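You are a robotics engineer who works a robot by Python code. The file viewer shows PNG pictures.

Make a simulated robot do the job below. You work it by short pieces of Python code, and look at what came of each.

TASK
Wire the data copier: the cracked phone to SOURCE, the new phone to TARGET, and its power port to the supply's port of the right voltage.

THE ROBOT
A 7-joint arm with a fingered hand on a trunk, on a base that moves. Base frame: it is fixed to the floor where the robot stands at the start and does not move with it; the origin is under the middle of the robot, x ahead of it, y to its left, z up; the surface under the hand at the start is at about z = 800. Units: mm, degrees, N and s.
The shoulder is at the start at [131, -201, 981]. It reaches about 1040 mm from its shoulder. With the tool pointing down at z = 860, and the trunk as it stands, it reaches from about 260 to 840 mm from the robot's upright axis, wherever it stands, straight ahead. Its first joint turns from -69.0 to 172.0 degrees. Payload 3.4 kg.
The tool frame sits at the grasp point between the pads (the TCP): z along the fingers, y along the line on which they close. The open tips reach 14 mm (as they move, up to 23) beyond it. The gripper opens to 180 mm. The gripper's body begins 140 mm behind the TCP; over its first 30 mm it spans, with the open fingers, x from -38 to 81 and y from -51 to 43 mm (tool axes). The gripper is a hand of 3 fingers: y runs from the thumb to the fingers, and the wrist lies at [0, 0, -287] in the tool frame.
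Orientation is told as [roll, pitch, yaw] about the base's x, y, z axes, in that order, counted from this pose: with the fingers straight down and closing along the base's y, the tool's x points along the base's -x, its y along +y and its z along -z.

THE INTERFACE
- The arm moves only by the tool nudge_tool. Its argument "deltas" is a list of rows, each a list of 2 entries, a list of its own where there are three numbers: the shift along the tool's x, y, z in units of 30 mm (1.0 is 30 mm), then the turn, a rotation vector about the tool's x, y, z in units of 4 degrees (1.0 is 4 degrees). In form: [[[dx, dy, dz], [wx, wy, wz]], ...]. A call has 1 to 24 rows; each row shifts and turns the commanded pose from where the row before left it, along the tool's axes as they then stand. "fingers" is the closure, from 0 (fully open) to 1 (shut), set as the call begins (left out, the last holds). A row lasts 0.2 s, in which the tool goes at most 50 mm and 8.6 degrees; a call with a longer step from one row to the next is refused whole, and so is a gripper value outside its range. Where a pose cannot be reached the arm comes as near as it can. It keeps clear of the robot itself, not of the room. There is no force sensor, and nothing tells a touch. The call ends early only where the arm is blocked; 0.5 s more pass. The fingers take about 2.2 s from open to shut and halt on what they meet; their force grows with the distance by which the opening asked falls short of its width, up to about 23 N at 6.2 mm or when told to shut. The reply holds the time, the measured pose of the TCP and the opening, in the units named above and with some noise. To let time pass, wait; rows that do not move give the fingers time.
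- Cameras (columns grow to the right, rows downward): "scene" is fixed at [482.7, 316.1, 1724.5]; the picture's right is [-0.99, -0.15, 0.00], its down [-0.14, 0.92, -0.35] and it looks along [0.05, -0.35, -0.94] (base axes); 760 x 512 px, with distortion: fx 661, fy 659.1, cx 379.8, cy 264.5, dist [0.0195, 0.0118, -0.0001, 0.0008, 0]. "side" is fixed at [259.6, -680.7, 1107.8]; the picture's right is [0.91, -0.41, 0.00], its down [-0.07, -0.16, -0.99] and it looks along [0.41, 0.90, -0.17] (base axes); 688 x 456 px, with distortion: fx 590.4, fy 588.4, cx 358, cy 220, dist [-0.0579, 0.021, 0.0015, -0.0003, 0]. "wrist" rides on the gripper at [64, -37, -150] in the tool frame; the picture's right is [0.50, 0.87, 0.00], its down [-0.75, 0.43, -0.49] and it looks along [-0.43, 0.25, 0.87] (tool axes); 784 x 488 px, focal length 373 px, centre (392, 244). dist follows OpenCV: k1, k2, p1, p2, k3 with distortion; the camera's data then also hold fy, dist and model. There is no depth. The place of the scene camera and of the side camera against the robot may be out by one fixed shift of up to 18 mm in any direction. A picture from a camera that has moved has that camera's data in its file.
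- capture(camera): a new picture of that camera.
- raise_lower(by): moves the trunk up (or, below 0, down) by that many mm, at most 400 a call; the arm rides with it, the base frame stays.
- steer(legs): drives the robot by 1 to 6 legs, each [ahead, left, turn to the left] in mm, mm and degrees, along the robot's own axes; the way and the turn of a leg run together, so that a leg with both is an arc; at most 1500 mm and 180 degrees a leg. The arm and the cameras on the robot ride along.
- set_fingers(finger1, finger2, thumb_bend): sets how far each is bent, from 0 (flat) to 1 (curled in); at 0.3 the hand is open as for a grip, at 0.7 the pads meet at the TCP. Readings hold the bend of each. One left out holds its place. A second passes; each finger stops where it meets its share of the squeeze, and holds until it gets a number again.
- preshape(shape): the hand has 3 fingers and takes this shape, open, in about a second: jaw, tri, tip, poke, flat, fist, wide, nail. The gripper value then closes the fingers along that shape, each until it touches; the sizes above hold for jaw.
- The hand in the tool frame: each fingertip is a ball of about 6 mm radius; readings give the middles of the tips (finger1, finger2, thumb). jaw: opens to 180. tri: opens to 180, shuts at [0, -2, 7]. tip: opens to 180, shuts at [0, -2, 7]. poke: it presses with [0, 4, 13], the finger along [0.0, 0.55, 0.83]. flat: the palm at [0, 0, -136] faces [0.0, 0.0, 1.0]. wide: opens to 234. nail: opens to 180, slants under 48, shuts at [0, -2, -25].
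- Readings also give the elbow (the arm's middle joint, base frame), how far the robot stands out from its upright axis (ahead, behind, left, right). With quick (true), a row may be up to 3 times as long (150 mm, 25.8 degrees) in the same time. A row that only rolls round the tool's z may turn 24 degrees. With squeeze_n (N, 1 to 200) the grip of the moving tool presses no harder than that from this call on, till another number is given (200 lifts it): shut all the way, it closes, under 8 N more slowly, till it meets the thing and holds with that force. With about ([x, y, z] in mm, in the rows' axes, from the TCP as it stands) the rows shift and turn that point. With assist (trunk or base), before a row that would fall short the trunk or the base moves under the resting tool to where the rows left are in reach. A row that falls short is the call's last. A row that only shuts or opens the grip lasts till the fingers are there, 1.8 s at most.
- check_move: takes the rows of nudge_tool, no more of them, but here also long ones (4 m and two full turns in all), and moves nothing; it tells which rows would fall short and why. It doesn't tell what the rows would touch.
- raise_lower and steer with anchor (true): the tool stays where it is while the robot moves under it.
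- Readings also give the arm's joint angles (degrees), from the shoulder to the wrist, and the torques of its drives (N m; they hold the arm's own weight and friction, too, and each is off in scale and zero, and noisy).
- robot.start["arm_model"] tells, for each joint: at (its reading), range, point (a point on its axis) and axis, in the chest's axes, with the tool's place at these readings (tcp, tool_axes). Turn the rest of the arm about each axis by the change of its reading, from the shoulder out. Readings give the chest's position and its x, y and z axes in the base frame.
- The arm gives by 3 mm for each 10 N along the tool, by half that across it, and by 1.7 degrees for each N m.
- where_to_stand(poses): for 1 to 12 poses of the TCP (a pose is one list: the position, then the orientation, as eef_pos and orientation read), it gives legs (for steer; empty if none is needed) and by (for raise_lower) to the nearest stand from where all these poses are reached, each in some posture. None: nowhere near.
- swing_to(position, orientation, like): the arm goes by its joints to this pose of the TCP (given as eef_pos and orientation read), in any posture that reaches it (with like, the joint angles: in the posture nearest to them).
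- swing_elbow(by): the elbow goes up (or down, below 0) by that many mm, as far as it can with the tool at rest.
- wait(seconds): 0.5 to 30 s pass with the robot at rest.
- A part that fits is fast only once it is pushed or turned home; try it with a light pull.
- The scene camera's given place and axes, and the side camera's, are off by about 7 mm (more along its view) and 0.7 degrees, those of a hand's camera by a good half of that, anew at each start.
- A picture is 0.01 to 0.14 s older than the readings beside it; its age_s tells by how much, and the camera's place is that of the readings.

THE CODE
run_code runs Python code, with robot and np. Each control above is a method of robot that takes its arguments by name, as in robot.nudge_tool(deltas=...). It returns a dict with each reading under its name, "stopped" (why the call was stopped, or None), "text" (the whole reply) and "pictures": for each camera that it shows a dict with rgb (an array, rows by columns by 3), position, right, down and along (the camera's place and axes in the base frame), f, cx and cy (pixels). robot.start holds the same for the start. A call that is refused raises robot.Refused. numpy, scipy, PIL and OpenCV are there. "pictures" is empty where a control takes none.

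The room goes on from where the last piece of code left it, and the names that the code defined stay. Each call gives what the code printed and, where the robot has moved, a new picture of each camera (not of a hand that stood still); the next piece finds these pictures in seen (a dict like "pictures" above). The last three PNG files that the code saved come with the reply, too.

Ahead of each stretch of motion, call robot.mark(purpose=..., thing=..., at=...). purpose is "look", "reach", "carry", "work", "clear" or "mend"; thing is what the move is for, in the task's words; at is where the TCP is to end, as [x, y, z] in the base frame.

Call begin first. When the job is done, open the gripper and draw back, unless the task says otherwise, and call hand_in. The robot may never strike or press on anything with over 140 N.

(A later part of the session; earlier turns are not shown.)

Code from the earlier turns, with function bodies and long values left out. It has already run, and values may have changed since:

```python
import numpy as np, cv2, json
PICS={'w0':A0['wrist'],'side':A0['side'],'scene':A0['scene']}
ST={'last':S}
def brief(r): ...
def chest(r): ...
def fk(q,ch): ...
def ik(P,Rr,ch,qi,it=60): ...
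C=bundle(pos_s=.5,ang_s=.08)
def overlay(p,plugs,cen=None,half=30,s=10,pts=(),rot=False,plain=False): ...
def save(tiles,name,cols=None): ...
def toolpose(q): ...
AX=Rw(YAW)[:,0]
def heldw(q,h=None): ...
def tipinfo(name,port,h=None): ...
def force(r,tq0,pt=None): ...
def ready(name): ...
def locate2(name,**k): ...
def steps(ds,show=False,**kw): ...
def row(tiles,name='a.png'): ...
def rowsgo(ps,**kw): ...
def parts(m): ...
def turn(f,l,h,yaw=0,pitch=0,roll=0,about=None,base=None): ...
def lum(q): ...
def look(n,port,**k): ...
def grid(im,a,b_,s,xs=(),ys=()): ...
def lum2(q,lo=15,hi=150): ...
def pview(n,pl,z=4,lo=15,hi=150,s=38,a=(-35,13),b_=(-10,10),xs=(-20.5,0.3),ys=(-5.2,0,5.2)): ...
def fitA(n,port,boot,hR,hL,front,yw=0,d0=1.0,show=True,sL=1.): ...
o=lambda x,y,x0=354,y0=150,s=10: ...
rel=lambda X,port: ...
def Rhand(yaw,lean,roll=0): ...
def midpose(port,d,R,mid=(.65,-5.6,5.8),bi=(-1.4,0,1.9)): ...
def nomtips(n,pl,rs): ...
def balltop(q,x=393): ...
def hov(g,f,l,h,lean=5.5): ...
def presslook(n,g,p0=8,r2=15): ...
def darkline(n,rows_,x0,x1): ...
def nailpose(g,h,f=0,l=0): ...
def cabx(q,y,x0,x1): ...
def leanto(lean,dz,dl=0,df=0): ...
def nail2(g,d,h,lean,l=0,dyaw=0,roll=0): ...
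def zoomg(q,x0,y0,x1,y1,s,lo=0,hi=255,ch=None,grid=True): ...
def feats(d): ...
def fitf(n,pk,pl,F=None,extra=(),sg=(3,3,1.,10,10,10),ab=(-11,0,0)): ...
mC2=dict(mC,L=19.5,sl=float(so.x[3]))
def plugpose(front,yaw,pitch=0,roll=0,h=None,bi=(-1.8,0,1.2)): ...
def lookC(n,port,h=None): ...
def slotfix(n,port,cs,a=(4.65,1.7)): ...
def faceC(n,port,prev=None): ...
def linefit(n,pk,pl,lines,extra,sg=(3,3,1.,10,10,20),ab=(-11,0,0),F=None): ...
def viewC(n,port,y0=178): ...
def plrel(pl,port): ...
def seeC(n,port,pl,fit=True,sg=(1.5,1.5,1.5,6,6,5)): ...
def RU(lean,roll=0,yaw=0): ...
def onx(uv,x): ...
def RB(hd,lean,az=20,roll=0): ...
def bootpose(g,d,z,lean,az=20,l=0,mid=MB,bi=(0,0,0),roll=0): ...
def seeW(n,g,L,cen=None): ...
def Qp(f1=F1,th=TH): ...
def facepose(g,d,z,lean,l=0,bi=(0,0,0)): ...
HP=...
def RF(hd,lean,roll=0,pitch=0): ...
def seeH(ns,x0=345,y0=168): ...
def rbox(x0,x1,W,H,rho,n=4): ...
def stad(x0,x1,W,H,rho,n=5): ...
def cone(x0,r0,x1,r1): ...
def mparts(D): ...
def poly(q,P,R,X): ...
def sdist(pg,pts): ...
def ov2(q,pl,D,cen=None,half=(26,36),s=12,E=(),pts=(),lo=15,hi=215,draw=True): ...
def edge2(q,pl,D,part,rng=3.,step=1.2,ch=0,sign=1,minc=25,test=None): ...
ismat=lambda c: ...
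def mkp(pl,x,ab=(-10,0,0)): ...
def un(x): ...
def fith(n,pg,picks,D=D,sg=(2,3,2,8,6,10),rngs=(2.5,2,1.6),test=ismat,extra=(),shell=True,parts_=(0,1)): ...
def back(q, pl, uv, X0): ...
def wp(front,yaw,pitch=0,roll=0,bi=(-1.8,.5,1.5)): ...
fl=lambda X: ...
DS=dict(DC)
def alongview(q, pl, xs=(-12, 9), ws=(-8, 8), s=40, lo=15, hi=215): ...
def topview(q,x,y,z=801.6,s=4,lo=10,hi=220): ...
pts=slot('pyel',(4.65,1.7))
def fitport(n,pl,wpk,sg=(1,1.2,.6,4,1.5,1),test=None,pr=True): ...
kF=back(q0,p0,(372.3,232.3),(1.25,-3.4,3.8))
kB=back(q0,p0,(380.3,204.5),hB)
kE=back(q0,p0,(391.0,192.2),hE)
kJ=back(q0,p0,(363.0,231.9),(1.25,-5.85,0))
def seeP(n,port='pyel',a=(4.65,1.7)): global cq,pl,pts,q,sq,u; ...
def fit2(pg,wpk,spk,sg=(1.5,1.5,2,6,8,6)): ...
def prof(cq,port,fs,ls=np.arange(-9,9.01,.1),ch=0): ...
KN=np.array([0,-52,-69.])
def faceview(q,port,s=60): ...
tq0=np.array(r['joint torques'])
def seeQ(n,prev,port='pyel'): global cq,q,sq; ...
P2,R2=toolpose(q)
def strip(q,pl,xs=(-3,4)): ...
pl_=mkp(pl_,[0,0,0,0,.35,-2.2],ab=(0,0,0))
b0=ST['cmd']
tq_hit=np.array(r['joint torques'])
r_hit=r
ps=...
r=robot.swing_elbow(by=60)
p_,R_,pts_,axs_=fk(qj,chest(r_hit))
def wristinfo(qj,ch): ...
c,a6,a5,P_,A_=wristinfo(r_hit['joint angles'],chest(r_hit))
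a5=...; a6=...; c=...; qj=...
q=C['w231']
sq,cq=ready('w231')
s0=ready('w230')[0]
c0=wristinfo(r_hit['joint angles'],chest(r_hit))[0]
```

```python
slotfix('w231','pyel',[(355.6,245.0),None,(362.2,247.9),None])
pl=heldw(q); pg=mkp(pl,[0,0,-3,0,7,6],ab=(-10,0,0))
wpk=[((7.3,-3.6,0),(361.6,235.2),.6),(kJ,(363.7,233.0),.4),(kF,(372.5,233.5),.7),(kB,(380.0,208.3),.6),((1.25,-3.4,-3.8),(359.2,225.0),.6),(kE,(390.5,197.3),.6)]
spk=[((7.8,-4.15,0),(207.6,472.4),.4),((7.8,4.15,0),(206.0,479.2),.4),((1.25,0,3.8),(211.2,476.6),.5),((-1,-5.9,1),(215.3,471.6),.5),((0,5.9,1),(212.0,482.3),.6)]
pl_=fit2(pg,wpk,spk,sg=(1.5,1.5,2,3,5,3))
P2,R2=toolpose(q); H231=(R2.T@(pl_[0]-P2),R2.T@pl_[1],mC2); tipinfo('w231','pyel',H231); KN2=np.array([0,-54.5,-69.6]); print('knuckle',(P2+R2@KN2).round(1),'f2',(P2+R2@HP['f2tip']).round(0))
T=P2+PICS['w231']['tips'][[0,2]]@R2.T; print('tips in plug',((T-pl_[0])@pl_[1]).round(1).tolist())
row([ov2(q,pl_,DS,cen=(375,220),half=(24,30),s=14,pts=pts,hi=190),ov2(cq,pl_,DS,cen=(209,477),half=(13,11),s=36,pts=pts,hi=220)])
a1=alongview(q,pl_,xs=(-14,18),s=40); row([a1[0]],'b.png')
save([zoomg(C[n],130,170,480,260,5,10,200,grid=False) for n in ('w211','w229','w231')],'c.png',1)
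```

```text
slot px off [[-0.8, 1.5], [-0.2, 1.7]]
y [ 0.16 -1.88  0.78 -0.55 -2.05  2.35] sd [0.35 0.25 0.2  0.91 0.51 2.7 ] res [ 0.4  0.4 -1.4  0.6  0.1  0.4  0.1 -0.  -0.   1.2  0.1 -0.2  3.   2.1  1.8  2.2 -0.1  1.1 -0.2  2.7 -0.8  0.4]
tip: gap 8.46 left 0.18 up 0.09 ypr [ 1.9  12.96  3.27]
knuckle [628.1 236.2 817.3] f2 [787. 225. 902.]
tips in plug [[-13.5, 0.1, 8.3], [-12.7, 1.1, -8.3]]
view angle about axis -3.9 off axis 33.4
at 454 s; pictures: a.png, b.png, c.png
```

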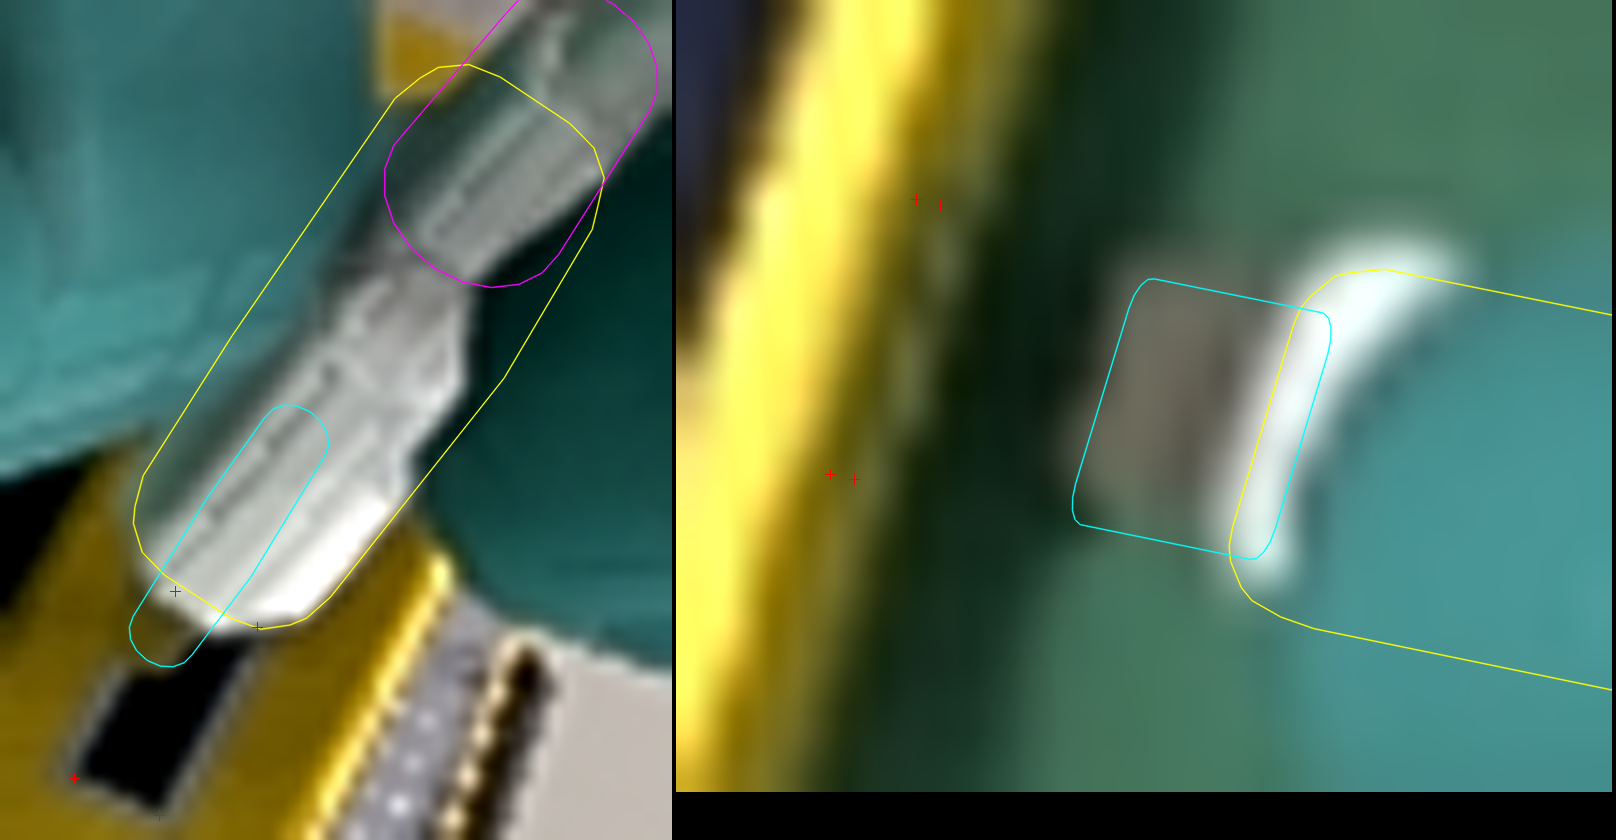

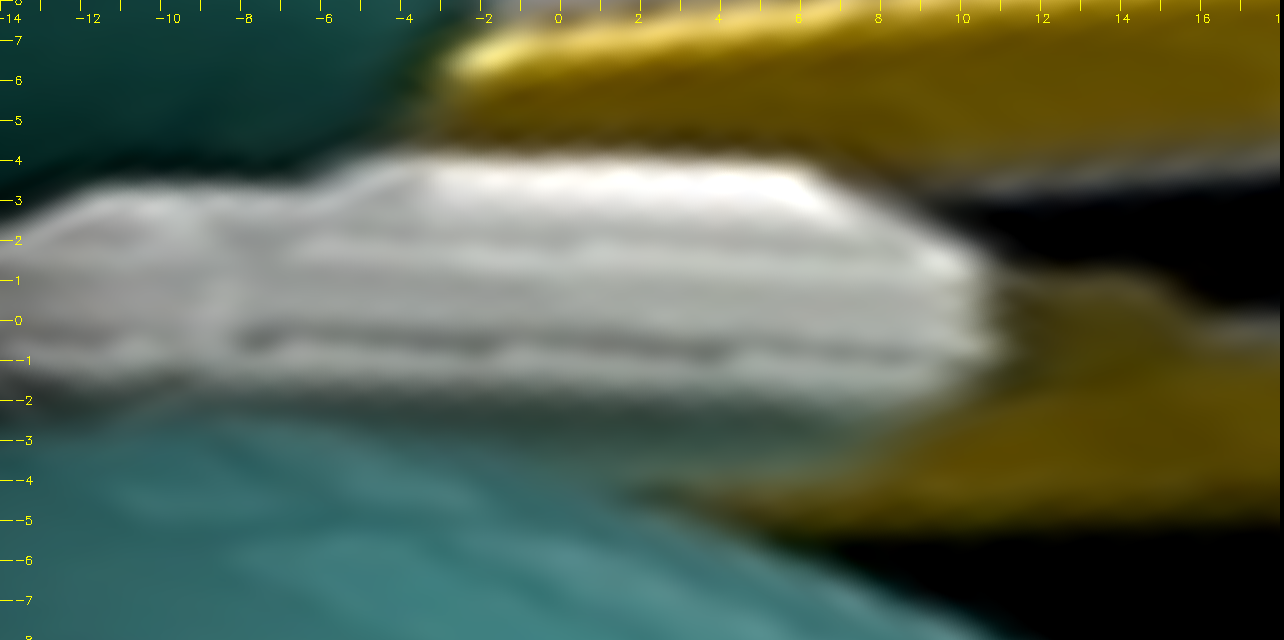

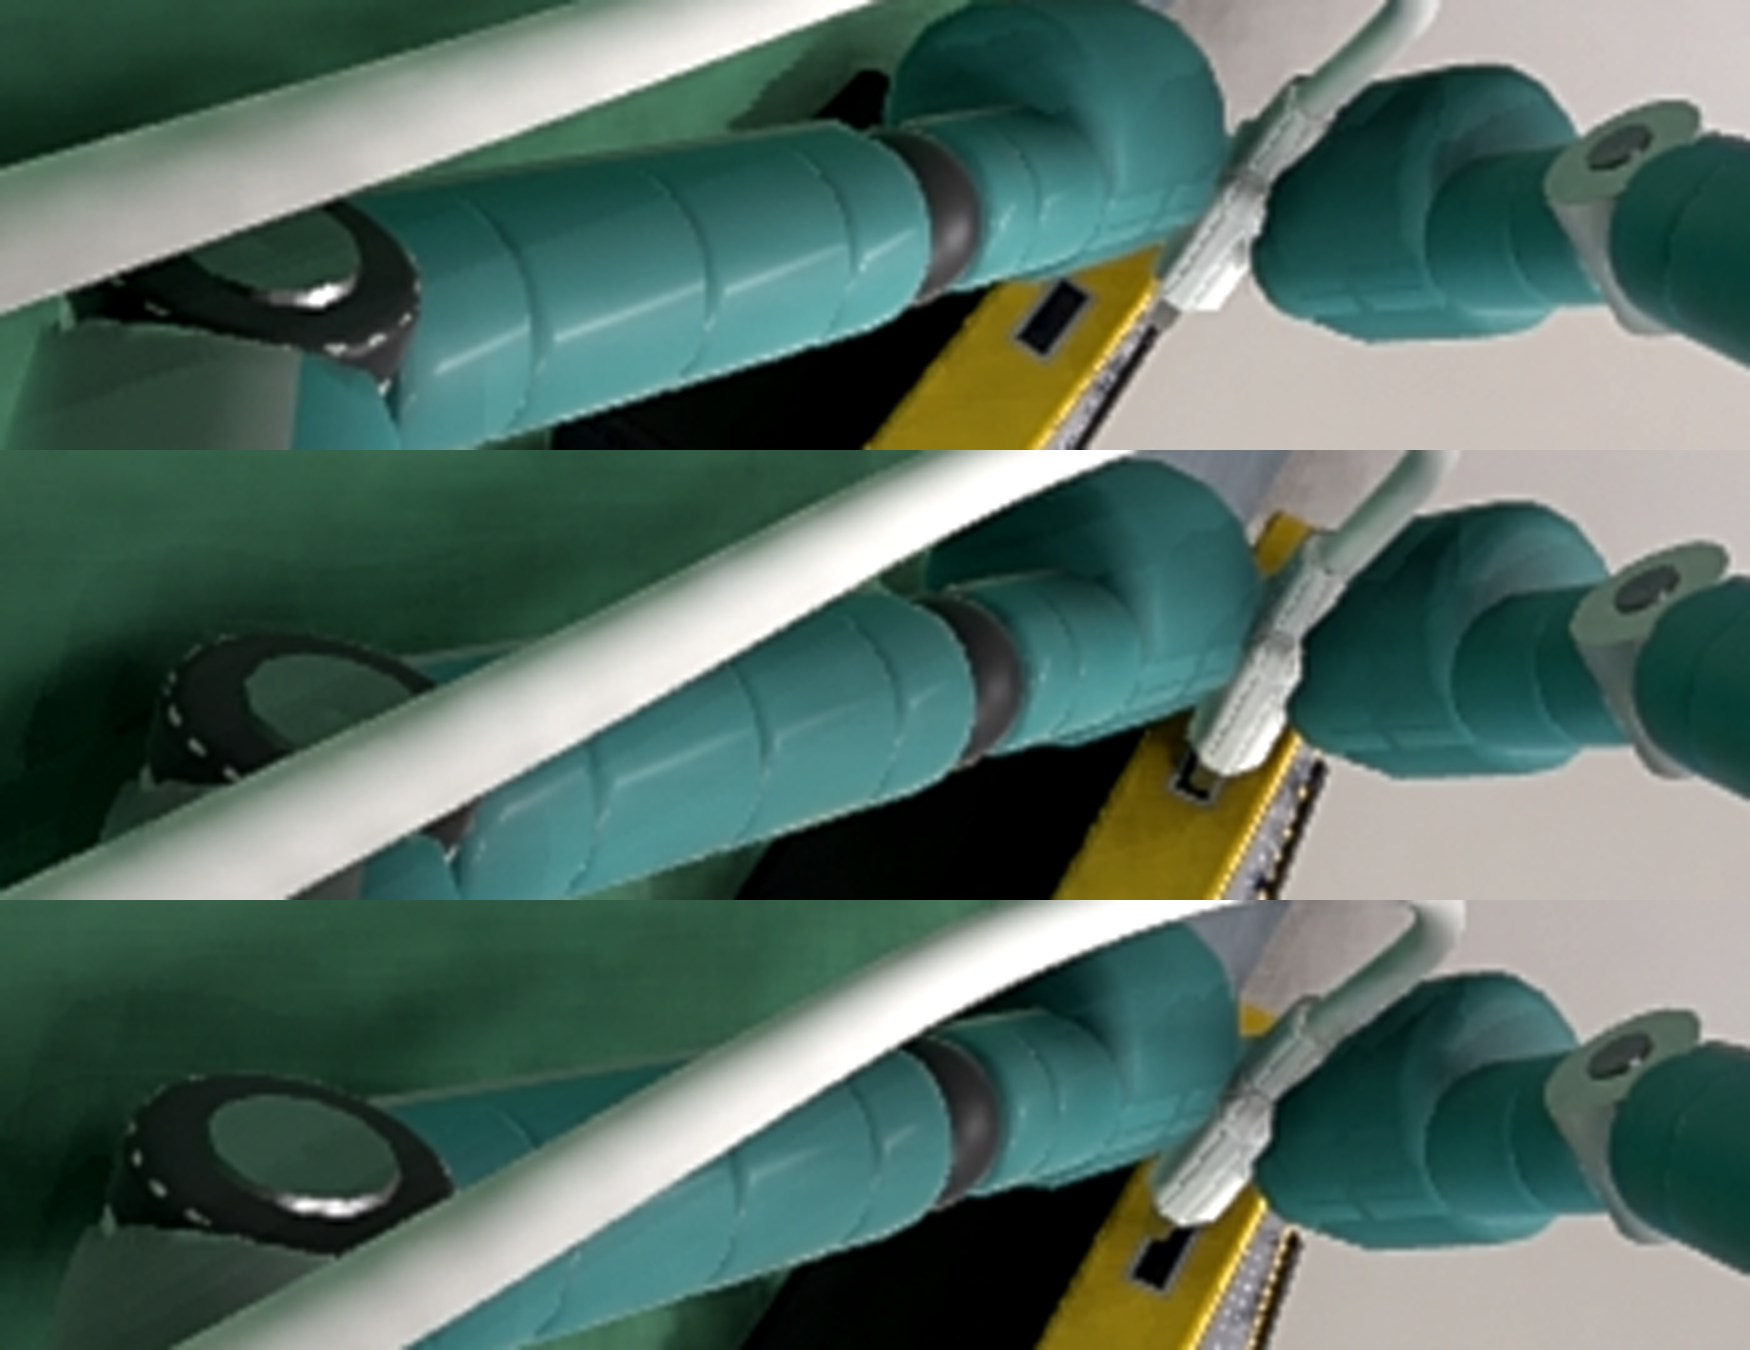

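```python
pl_=mkp(pl_,[0,0,0,0,.5,-.7],ab=(0,0,0)); HELD=(R2.T@(pl_[0]-P2),R2.T@pl_[1],mC2); b0=ST['cmd']
ps=[turn(.3,0,0,yaw=-.5,pitch=-1.5,roll=-.8,base=b0),turn(1.2,-.1,0,yaw=-1.1,pitch=-3.4,roll=-1.7,base=b0),turn(2.6,-.2,0,yaw=-1.5,pitch=-4.5,roll=-2.2,base=b0),turn(4,-.2,0,yaw=-1.5,pitch=-4.5,roll=-2.2,base=b0),turn(5,-.2,0,yaw=-1.5,pitch=-4.5,roll=-2.2,base=b0)]
def clear(ps,r,KNx=None):
    qj=np.array(r['joint angles']); ch=chest(r); p0_,R0__=fk(qj,ch)[:2]; b=ST['cmd']; out=[]
    for p_,R_ in ps:
        res=ik(p0_+p_-b[0],R_@b[1].T@R0__,ch,qj); qj=np.array(res[0] if isinstance(res,tuple) else res); out.append((qj.round(0).tolist(),wristinfo(qj,ch)[0].round(0).tolist()))
    return out
cl=clear(ps,ST['last']); print(cl[-1]); print([round((p_+R_@KN2)[2]-(b0[0]+b0[1]@KN2)[2]+817.3,1) for p_,R_ in ps])
assert min(c_[1][2] for c_ in cl)>858
robot.mark(purpose='carry',thing='small plug of the white cable',at=[float(x) for x in ps[-1][0]])
r=rowsgo(ps); brief(r); print(wristinfo(r['joint angles'],chest(r))[0]); tq0=np.array(r['joint torques'])
seeP('w232'); prof(cq,'pyel',[(-4,.1),(-5,.2),(-6,.3),(-7,.4),(-11,1)])
```

```text
([115.0, 44.0, -106.0, 93.0, 23.0, 6.0, 71.0], [487.0, 76.0, 862.0])
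[np.float64(816.5), np.float64(815.3), np.float64(814.6), np.float64(814.6), np.float64(814.6)]
{'stopped': None, 'clock': 455.7, 'eef_pos': [684.0, 297.1, 850.5], 'orientation': [76.7, 5.5, -36.3], 'bend': [0.72, 0.0, 0.67], 'fingertips': [[-0.8, 1.6, 4.3], [-120.0, 68.9, -16.4], [-0.2, -14.5, 8.3]], 'joint angles': [115.6, 44.1, -106.5, 93.3, 22.7, 6.1, 71.2], 'joint torques': [23.61, -0.71, 10.88, -1.27, -0.37, 0.29, -0.05], 'elbow': [238.6, -158.6, 958.7]}
[488.14  74.76 862.38]
w232 [('cAR', 0.98, [-1.0, 0.1])]
cost 1.3 n 1
w232 tool [682.62 297.71 851.35] minus cmd [-1.84  1.67  2.57] [0.54 0.18 0.17]
tip: gap 4.20 left -1.59 up -0.36 ypr [-0.2   9.39  0.35]
f -4 edges -5.70 2.00 centre -1.85 width 7.70 peak 76.0
f -5 edges -5.80 2.30 centre -1.75 width 8.10 peak 92.0
f -6 edges -5.90 2.60 centre -1.65 width 8.50 peak 101.0
f -7 edges -5.90 2.60 centre -1.65 width 8.50 peak 107.0
f -11 edges -6.70 3.70 centre -1.50 width 10.40 peak 222.0
at 456 s; pictures: scene, wrist, side, a.png, b.png
```

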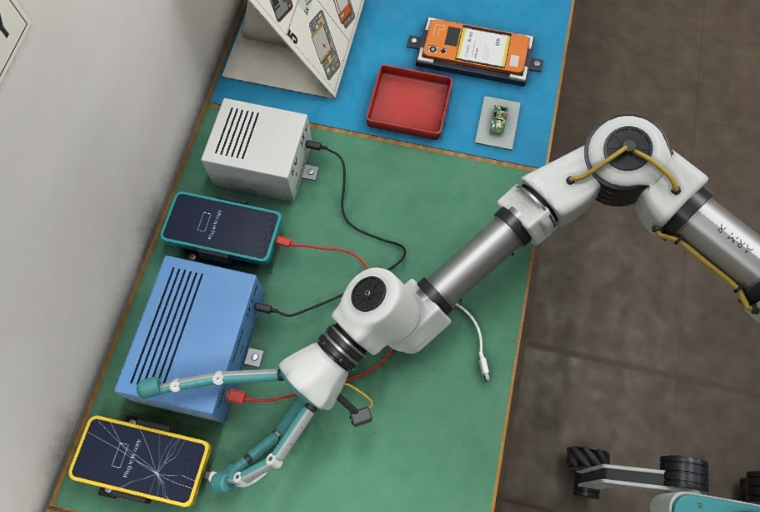

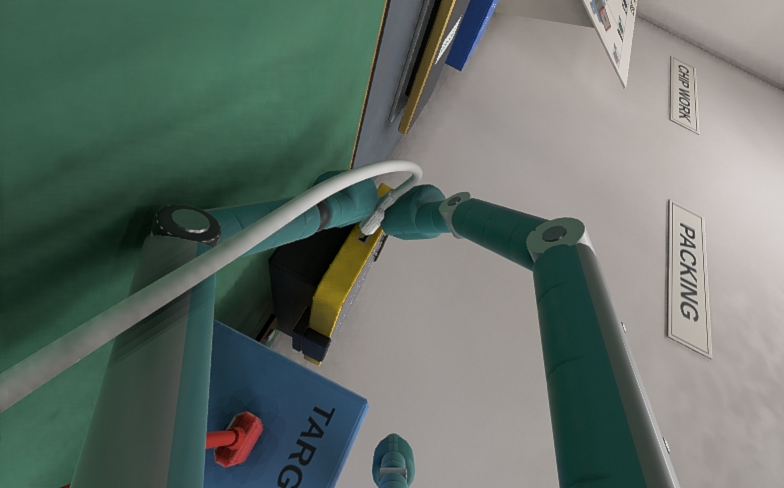

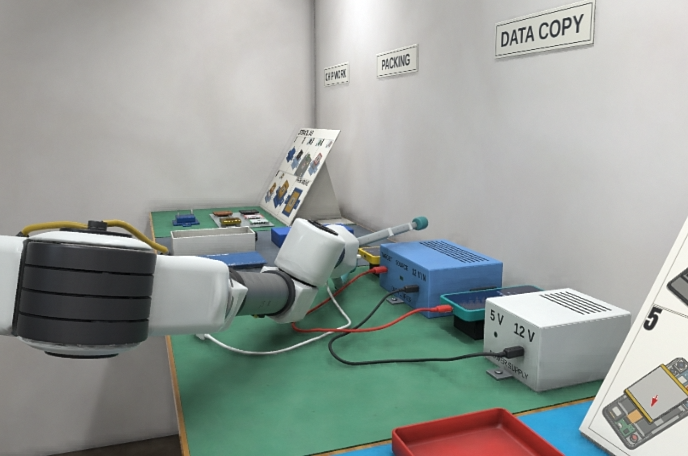

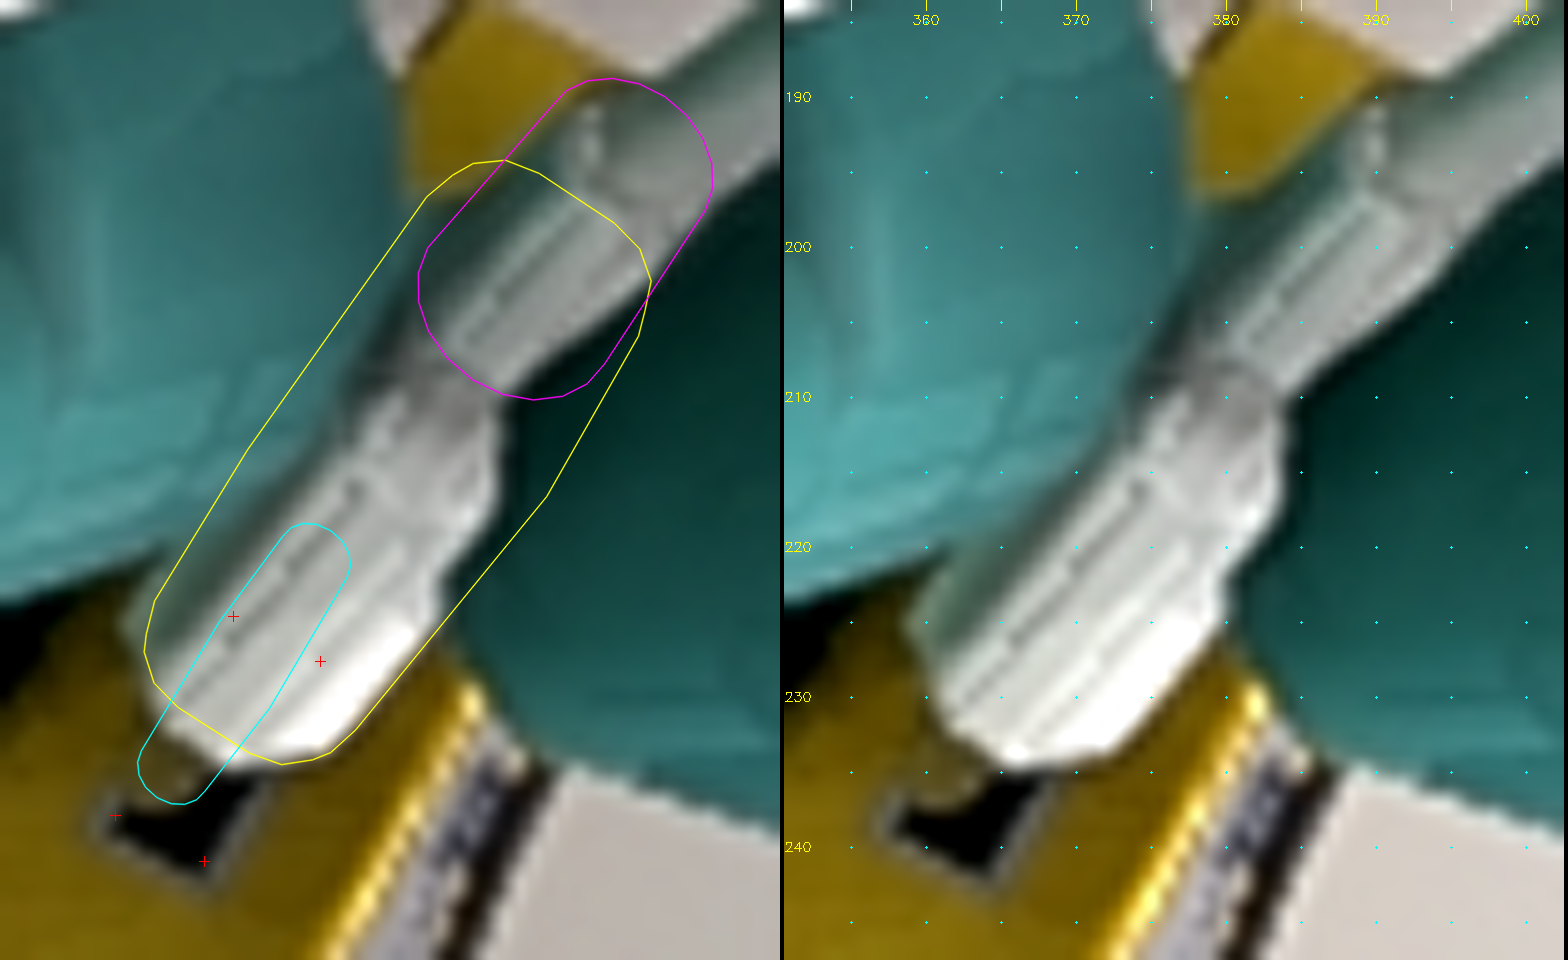

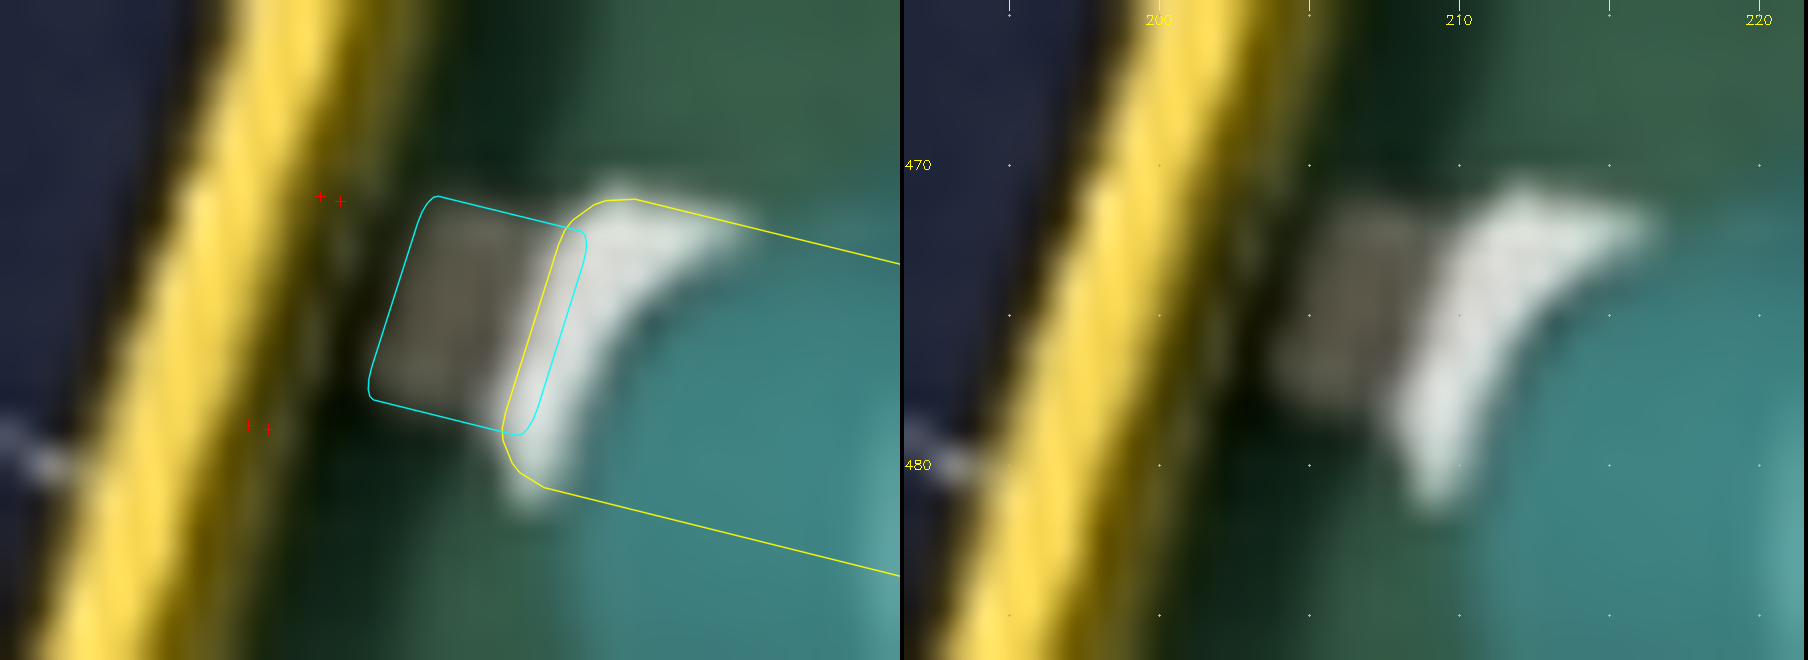

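```python
robot.mark(purpose='work',thing='small plug of the white cable into the cracked phone',at=[float(x) for x in ST['cmd'][0]+AX*9])
r=steps([(1,.6,.7),(2,.65,.7)]); brief(r); print('F',force(r,tq0))
def seeQ(n,prev,port='pyel',c=(364,235)):
    global q,sq,cq
    locate2(n); q=C[n]; sq,cq=ready(n); c0=ready(prev)[1]
    row([zoomg(C[m],c[0]-13,c[1]-15,c[0]+13,c[1]+13,30,5,130) for m in (prev,n)])
    row([zoomg(c_,196,467,220,487,36,15,230) for c_ in (c0,cq)],'b.png')
    row([zoomg(C[m],345,175,415,250,11,10,210,grid=False) for m in (prev,n)],'c.png')
seeQ('w233','w232'); prof(cq,'pyel',[(-3,.1),(-4,.2),(-5,.3),(-9,1)])
```

```text
{'stopped': None, 'clock': 456.6, 'eef_pos': [685.1, 297.1, 852.2], 'orientation': [76.7, 5.5, -36.3], 'bend': [0.72, 0.0, 0.67], 'fingertips': [[-0.8, 1.6, 4.3], [-120.0, 68.9, -16.4], [-0.2, -14.5, 8.3]], 'joint angles': [115.7, 43.9, -106.7, 92.9, 22.8, 6.4, 71.2], 'joint torques': [23.09, -1.04, 10.29, -1.4, -0.36, 0.35, -0.09], 'elbow': [240.9, -163.9, 962.3]}
F [-0.4  -0.04 -0.56]
w233 [('cAR', 0.99, [-0.4, -0.2])]
cost 0.3 n 1
w233 tool [683.96 298.03 851.88] minus cmd [-2.53  1.45  2.39] [0.48 0.2  0.22]
f -3 edges -5.30 3.00 centre -1.15 width 8.30 peak 80.0
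f -4 edges -5.30 3.20 centre -1.05 width 8.50 peak 100.0
f -5 edges -5.40 3.10 centre -1.15 width 8.50 peak 111.0
f -9 edges -6.30 5.20 centre -0.55 width 11.50 peak 229.0
at 457 s; pictures: scene, wrist, side, a.png, b.png, c.png
```

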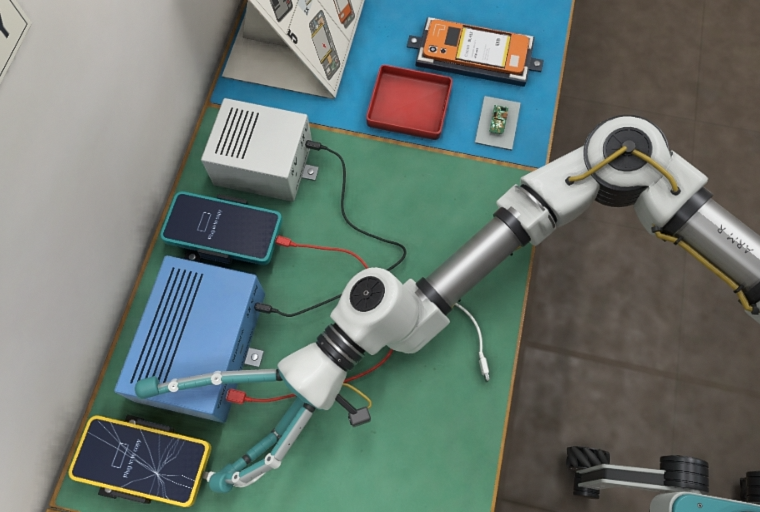

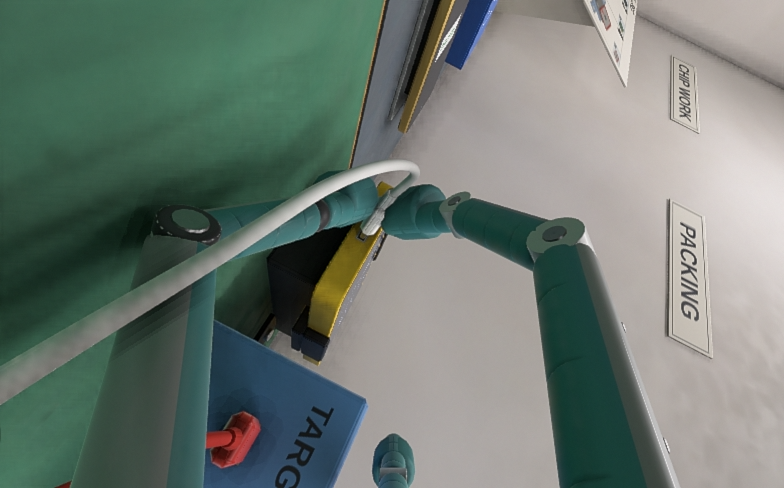

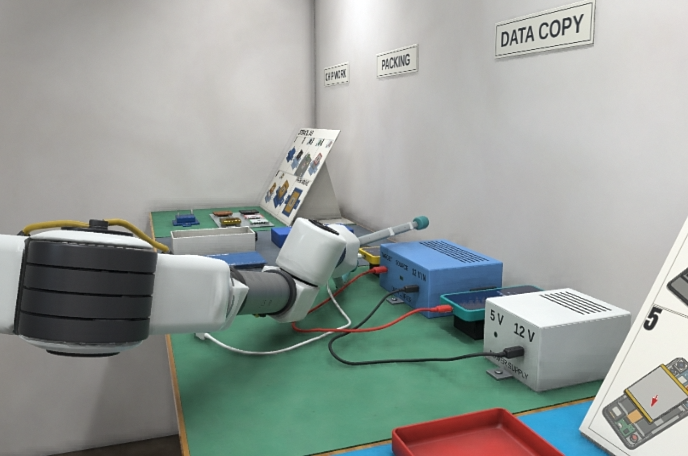

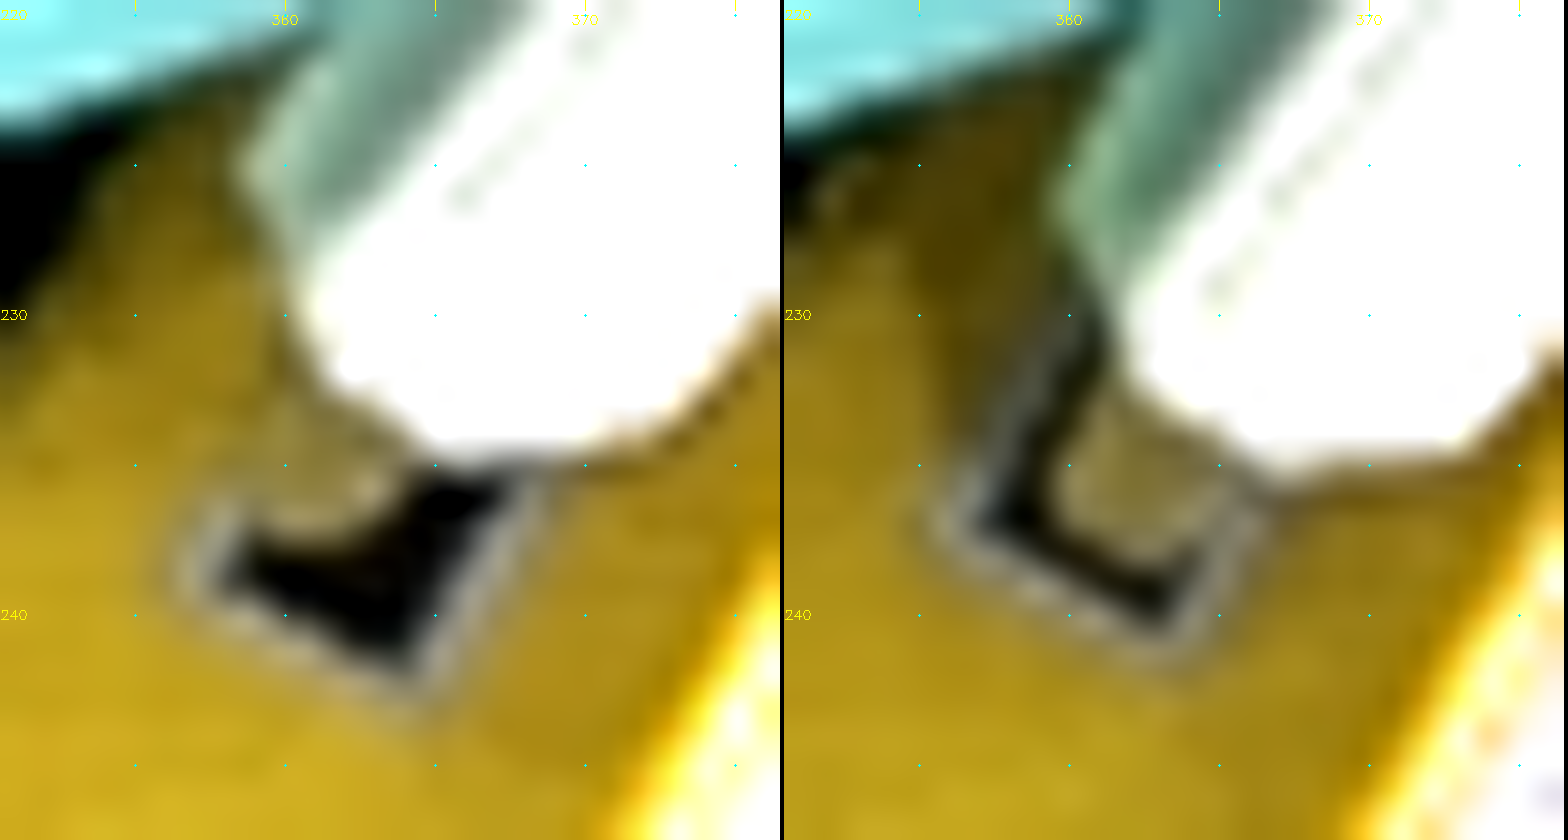

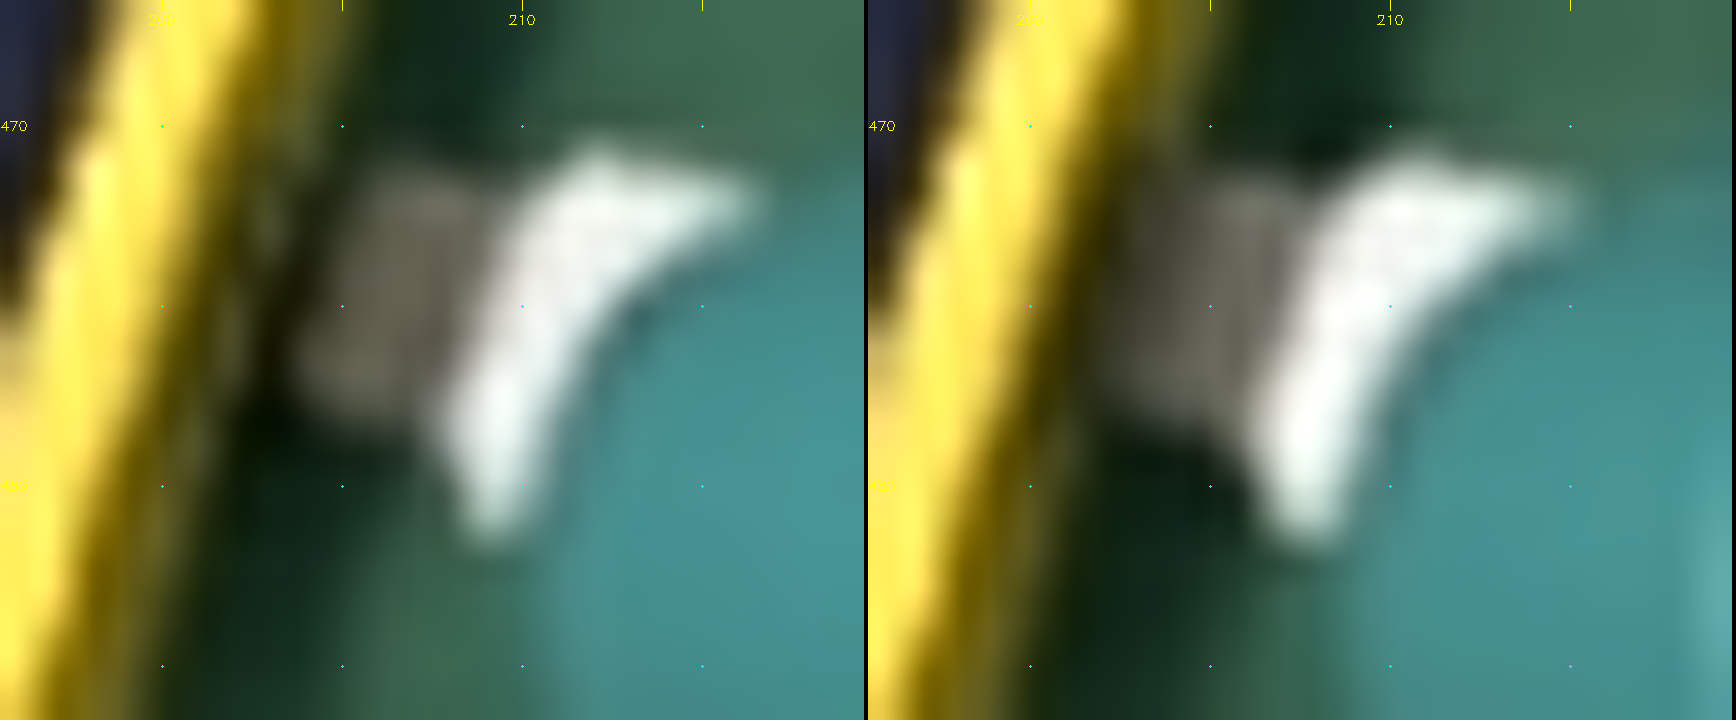

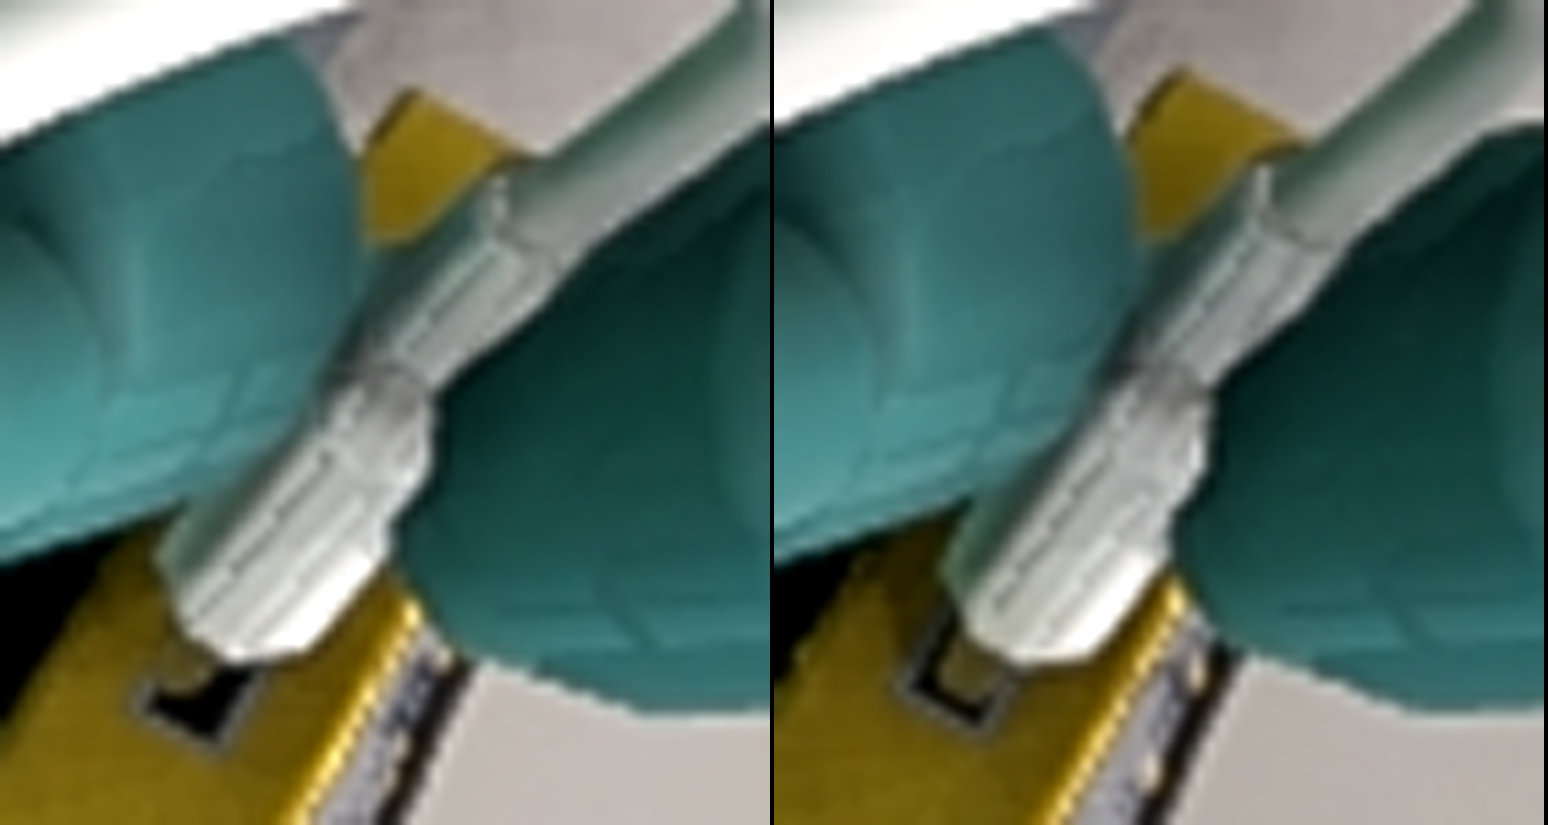

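```python
import inspect
import linecache
q=C['w233']; sq,cq=ready('w233')
row([zoomg(C['w233'],345,205,395,260,16,5,170),zoomg(cq,192,462,228,492,26,15,230)])
from PIL import Image
Image.fromarray(q['rgb']).save('b.png'); Image.fromarray(sq['rgb']).resize((1376,912)).save('c.png')
brief(ST['last'])
```

```text
{'stopped': None, 'clock': 456.6, 'eef_pos': [685.1, 297.1, 852.2], 'orientation': [76.7, 5.5, -36.3], 'bend': [0.72, 0.0, 0.67], 'fingertips': [[-0.8, 1.6, 4.3], [-120.0, 68.9, -16.4], [-0.2, -14.5, 8.3]], 'joint angles': [115.7, 43.9, -106.7, 92.9, 22.8, 6.4, 71.2], 'joint torques': [23.09, -1.04, 10.29, -1.4, -0.36, 0.35, -0.09], 'elbow': [240.9, -163.9, 962.3]}
at 457 s; pictures: a.png, b.png, c.png
```

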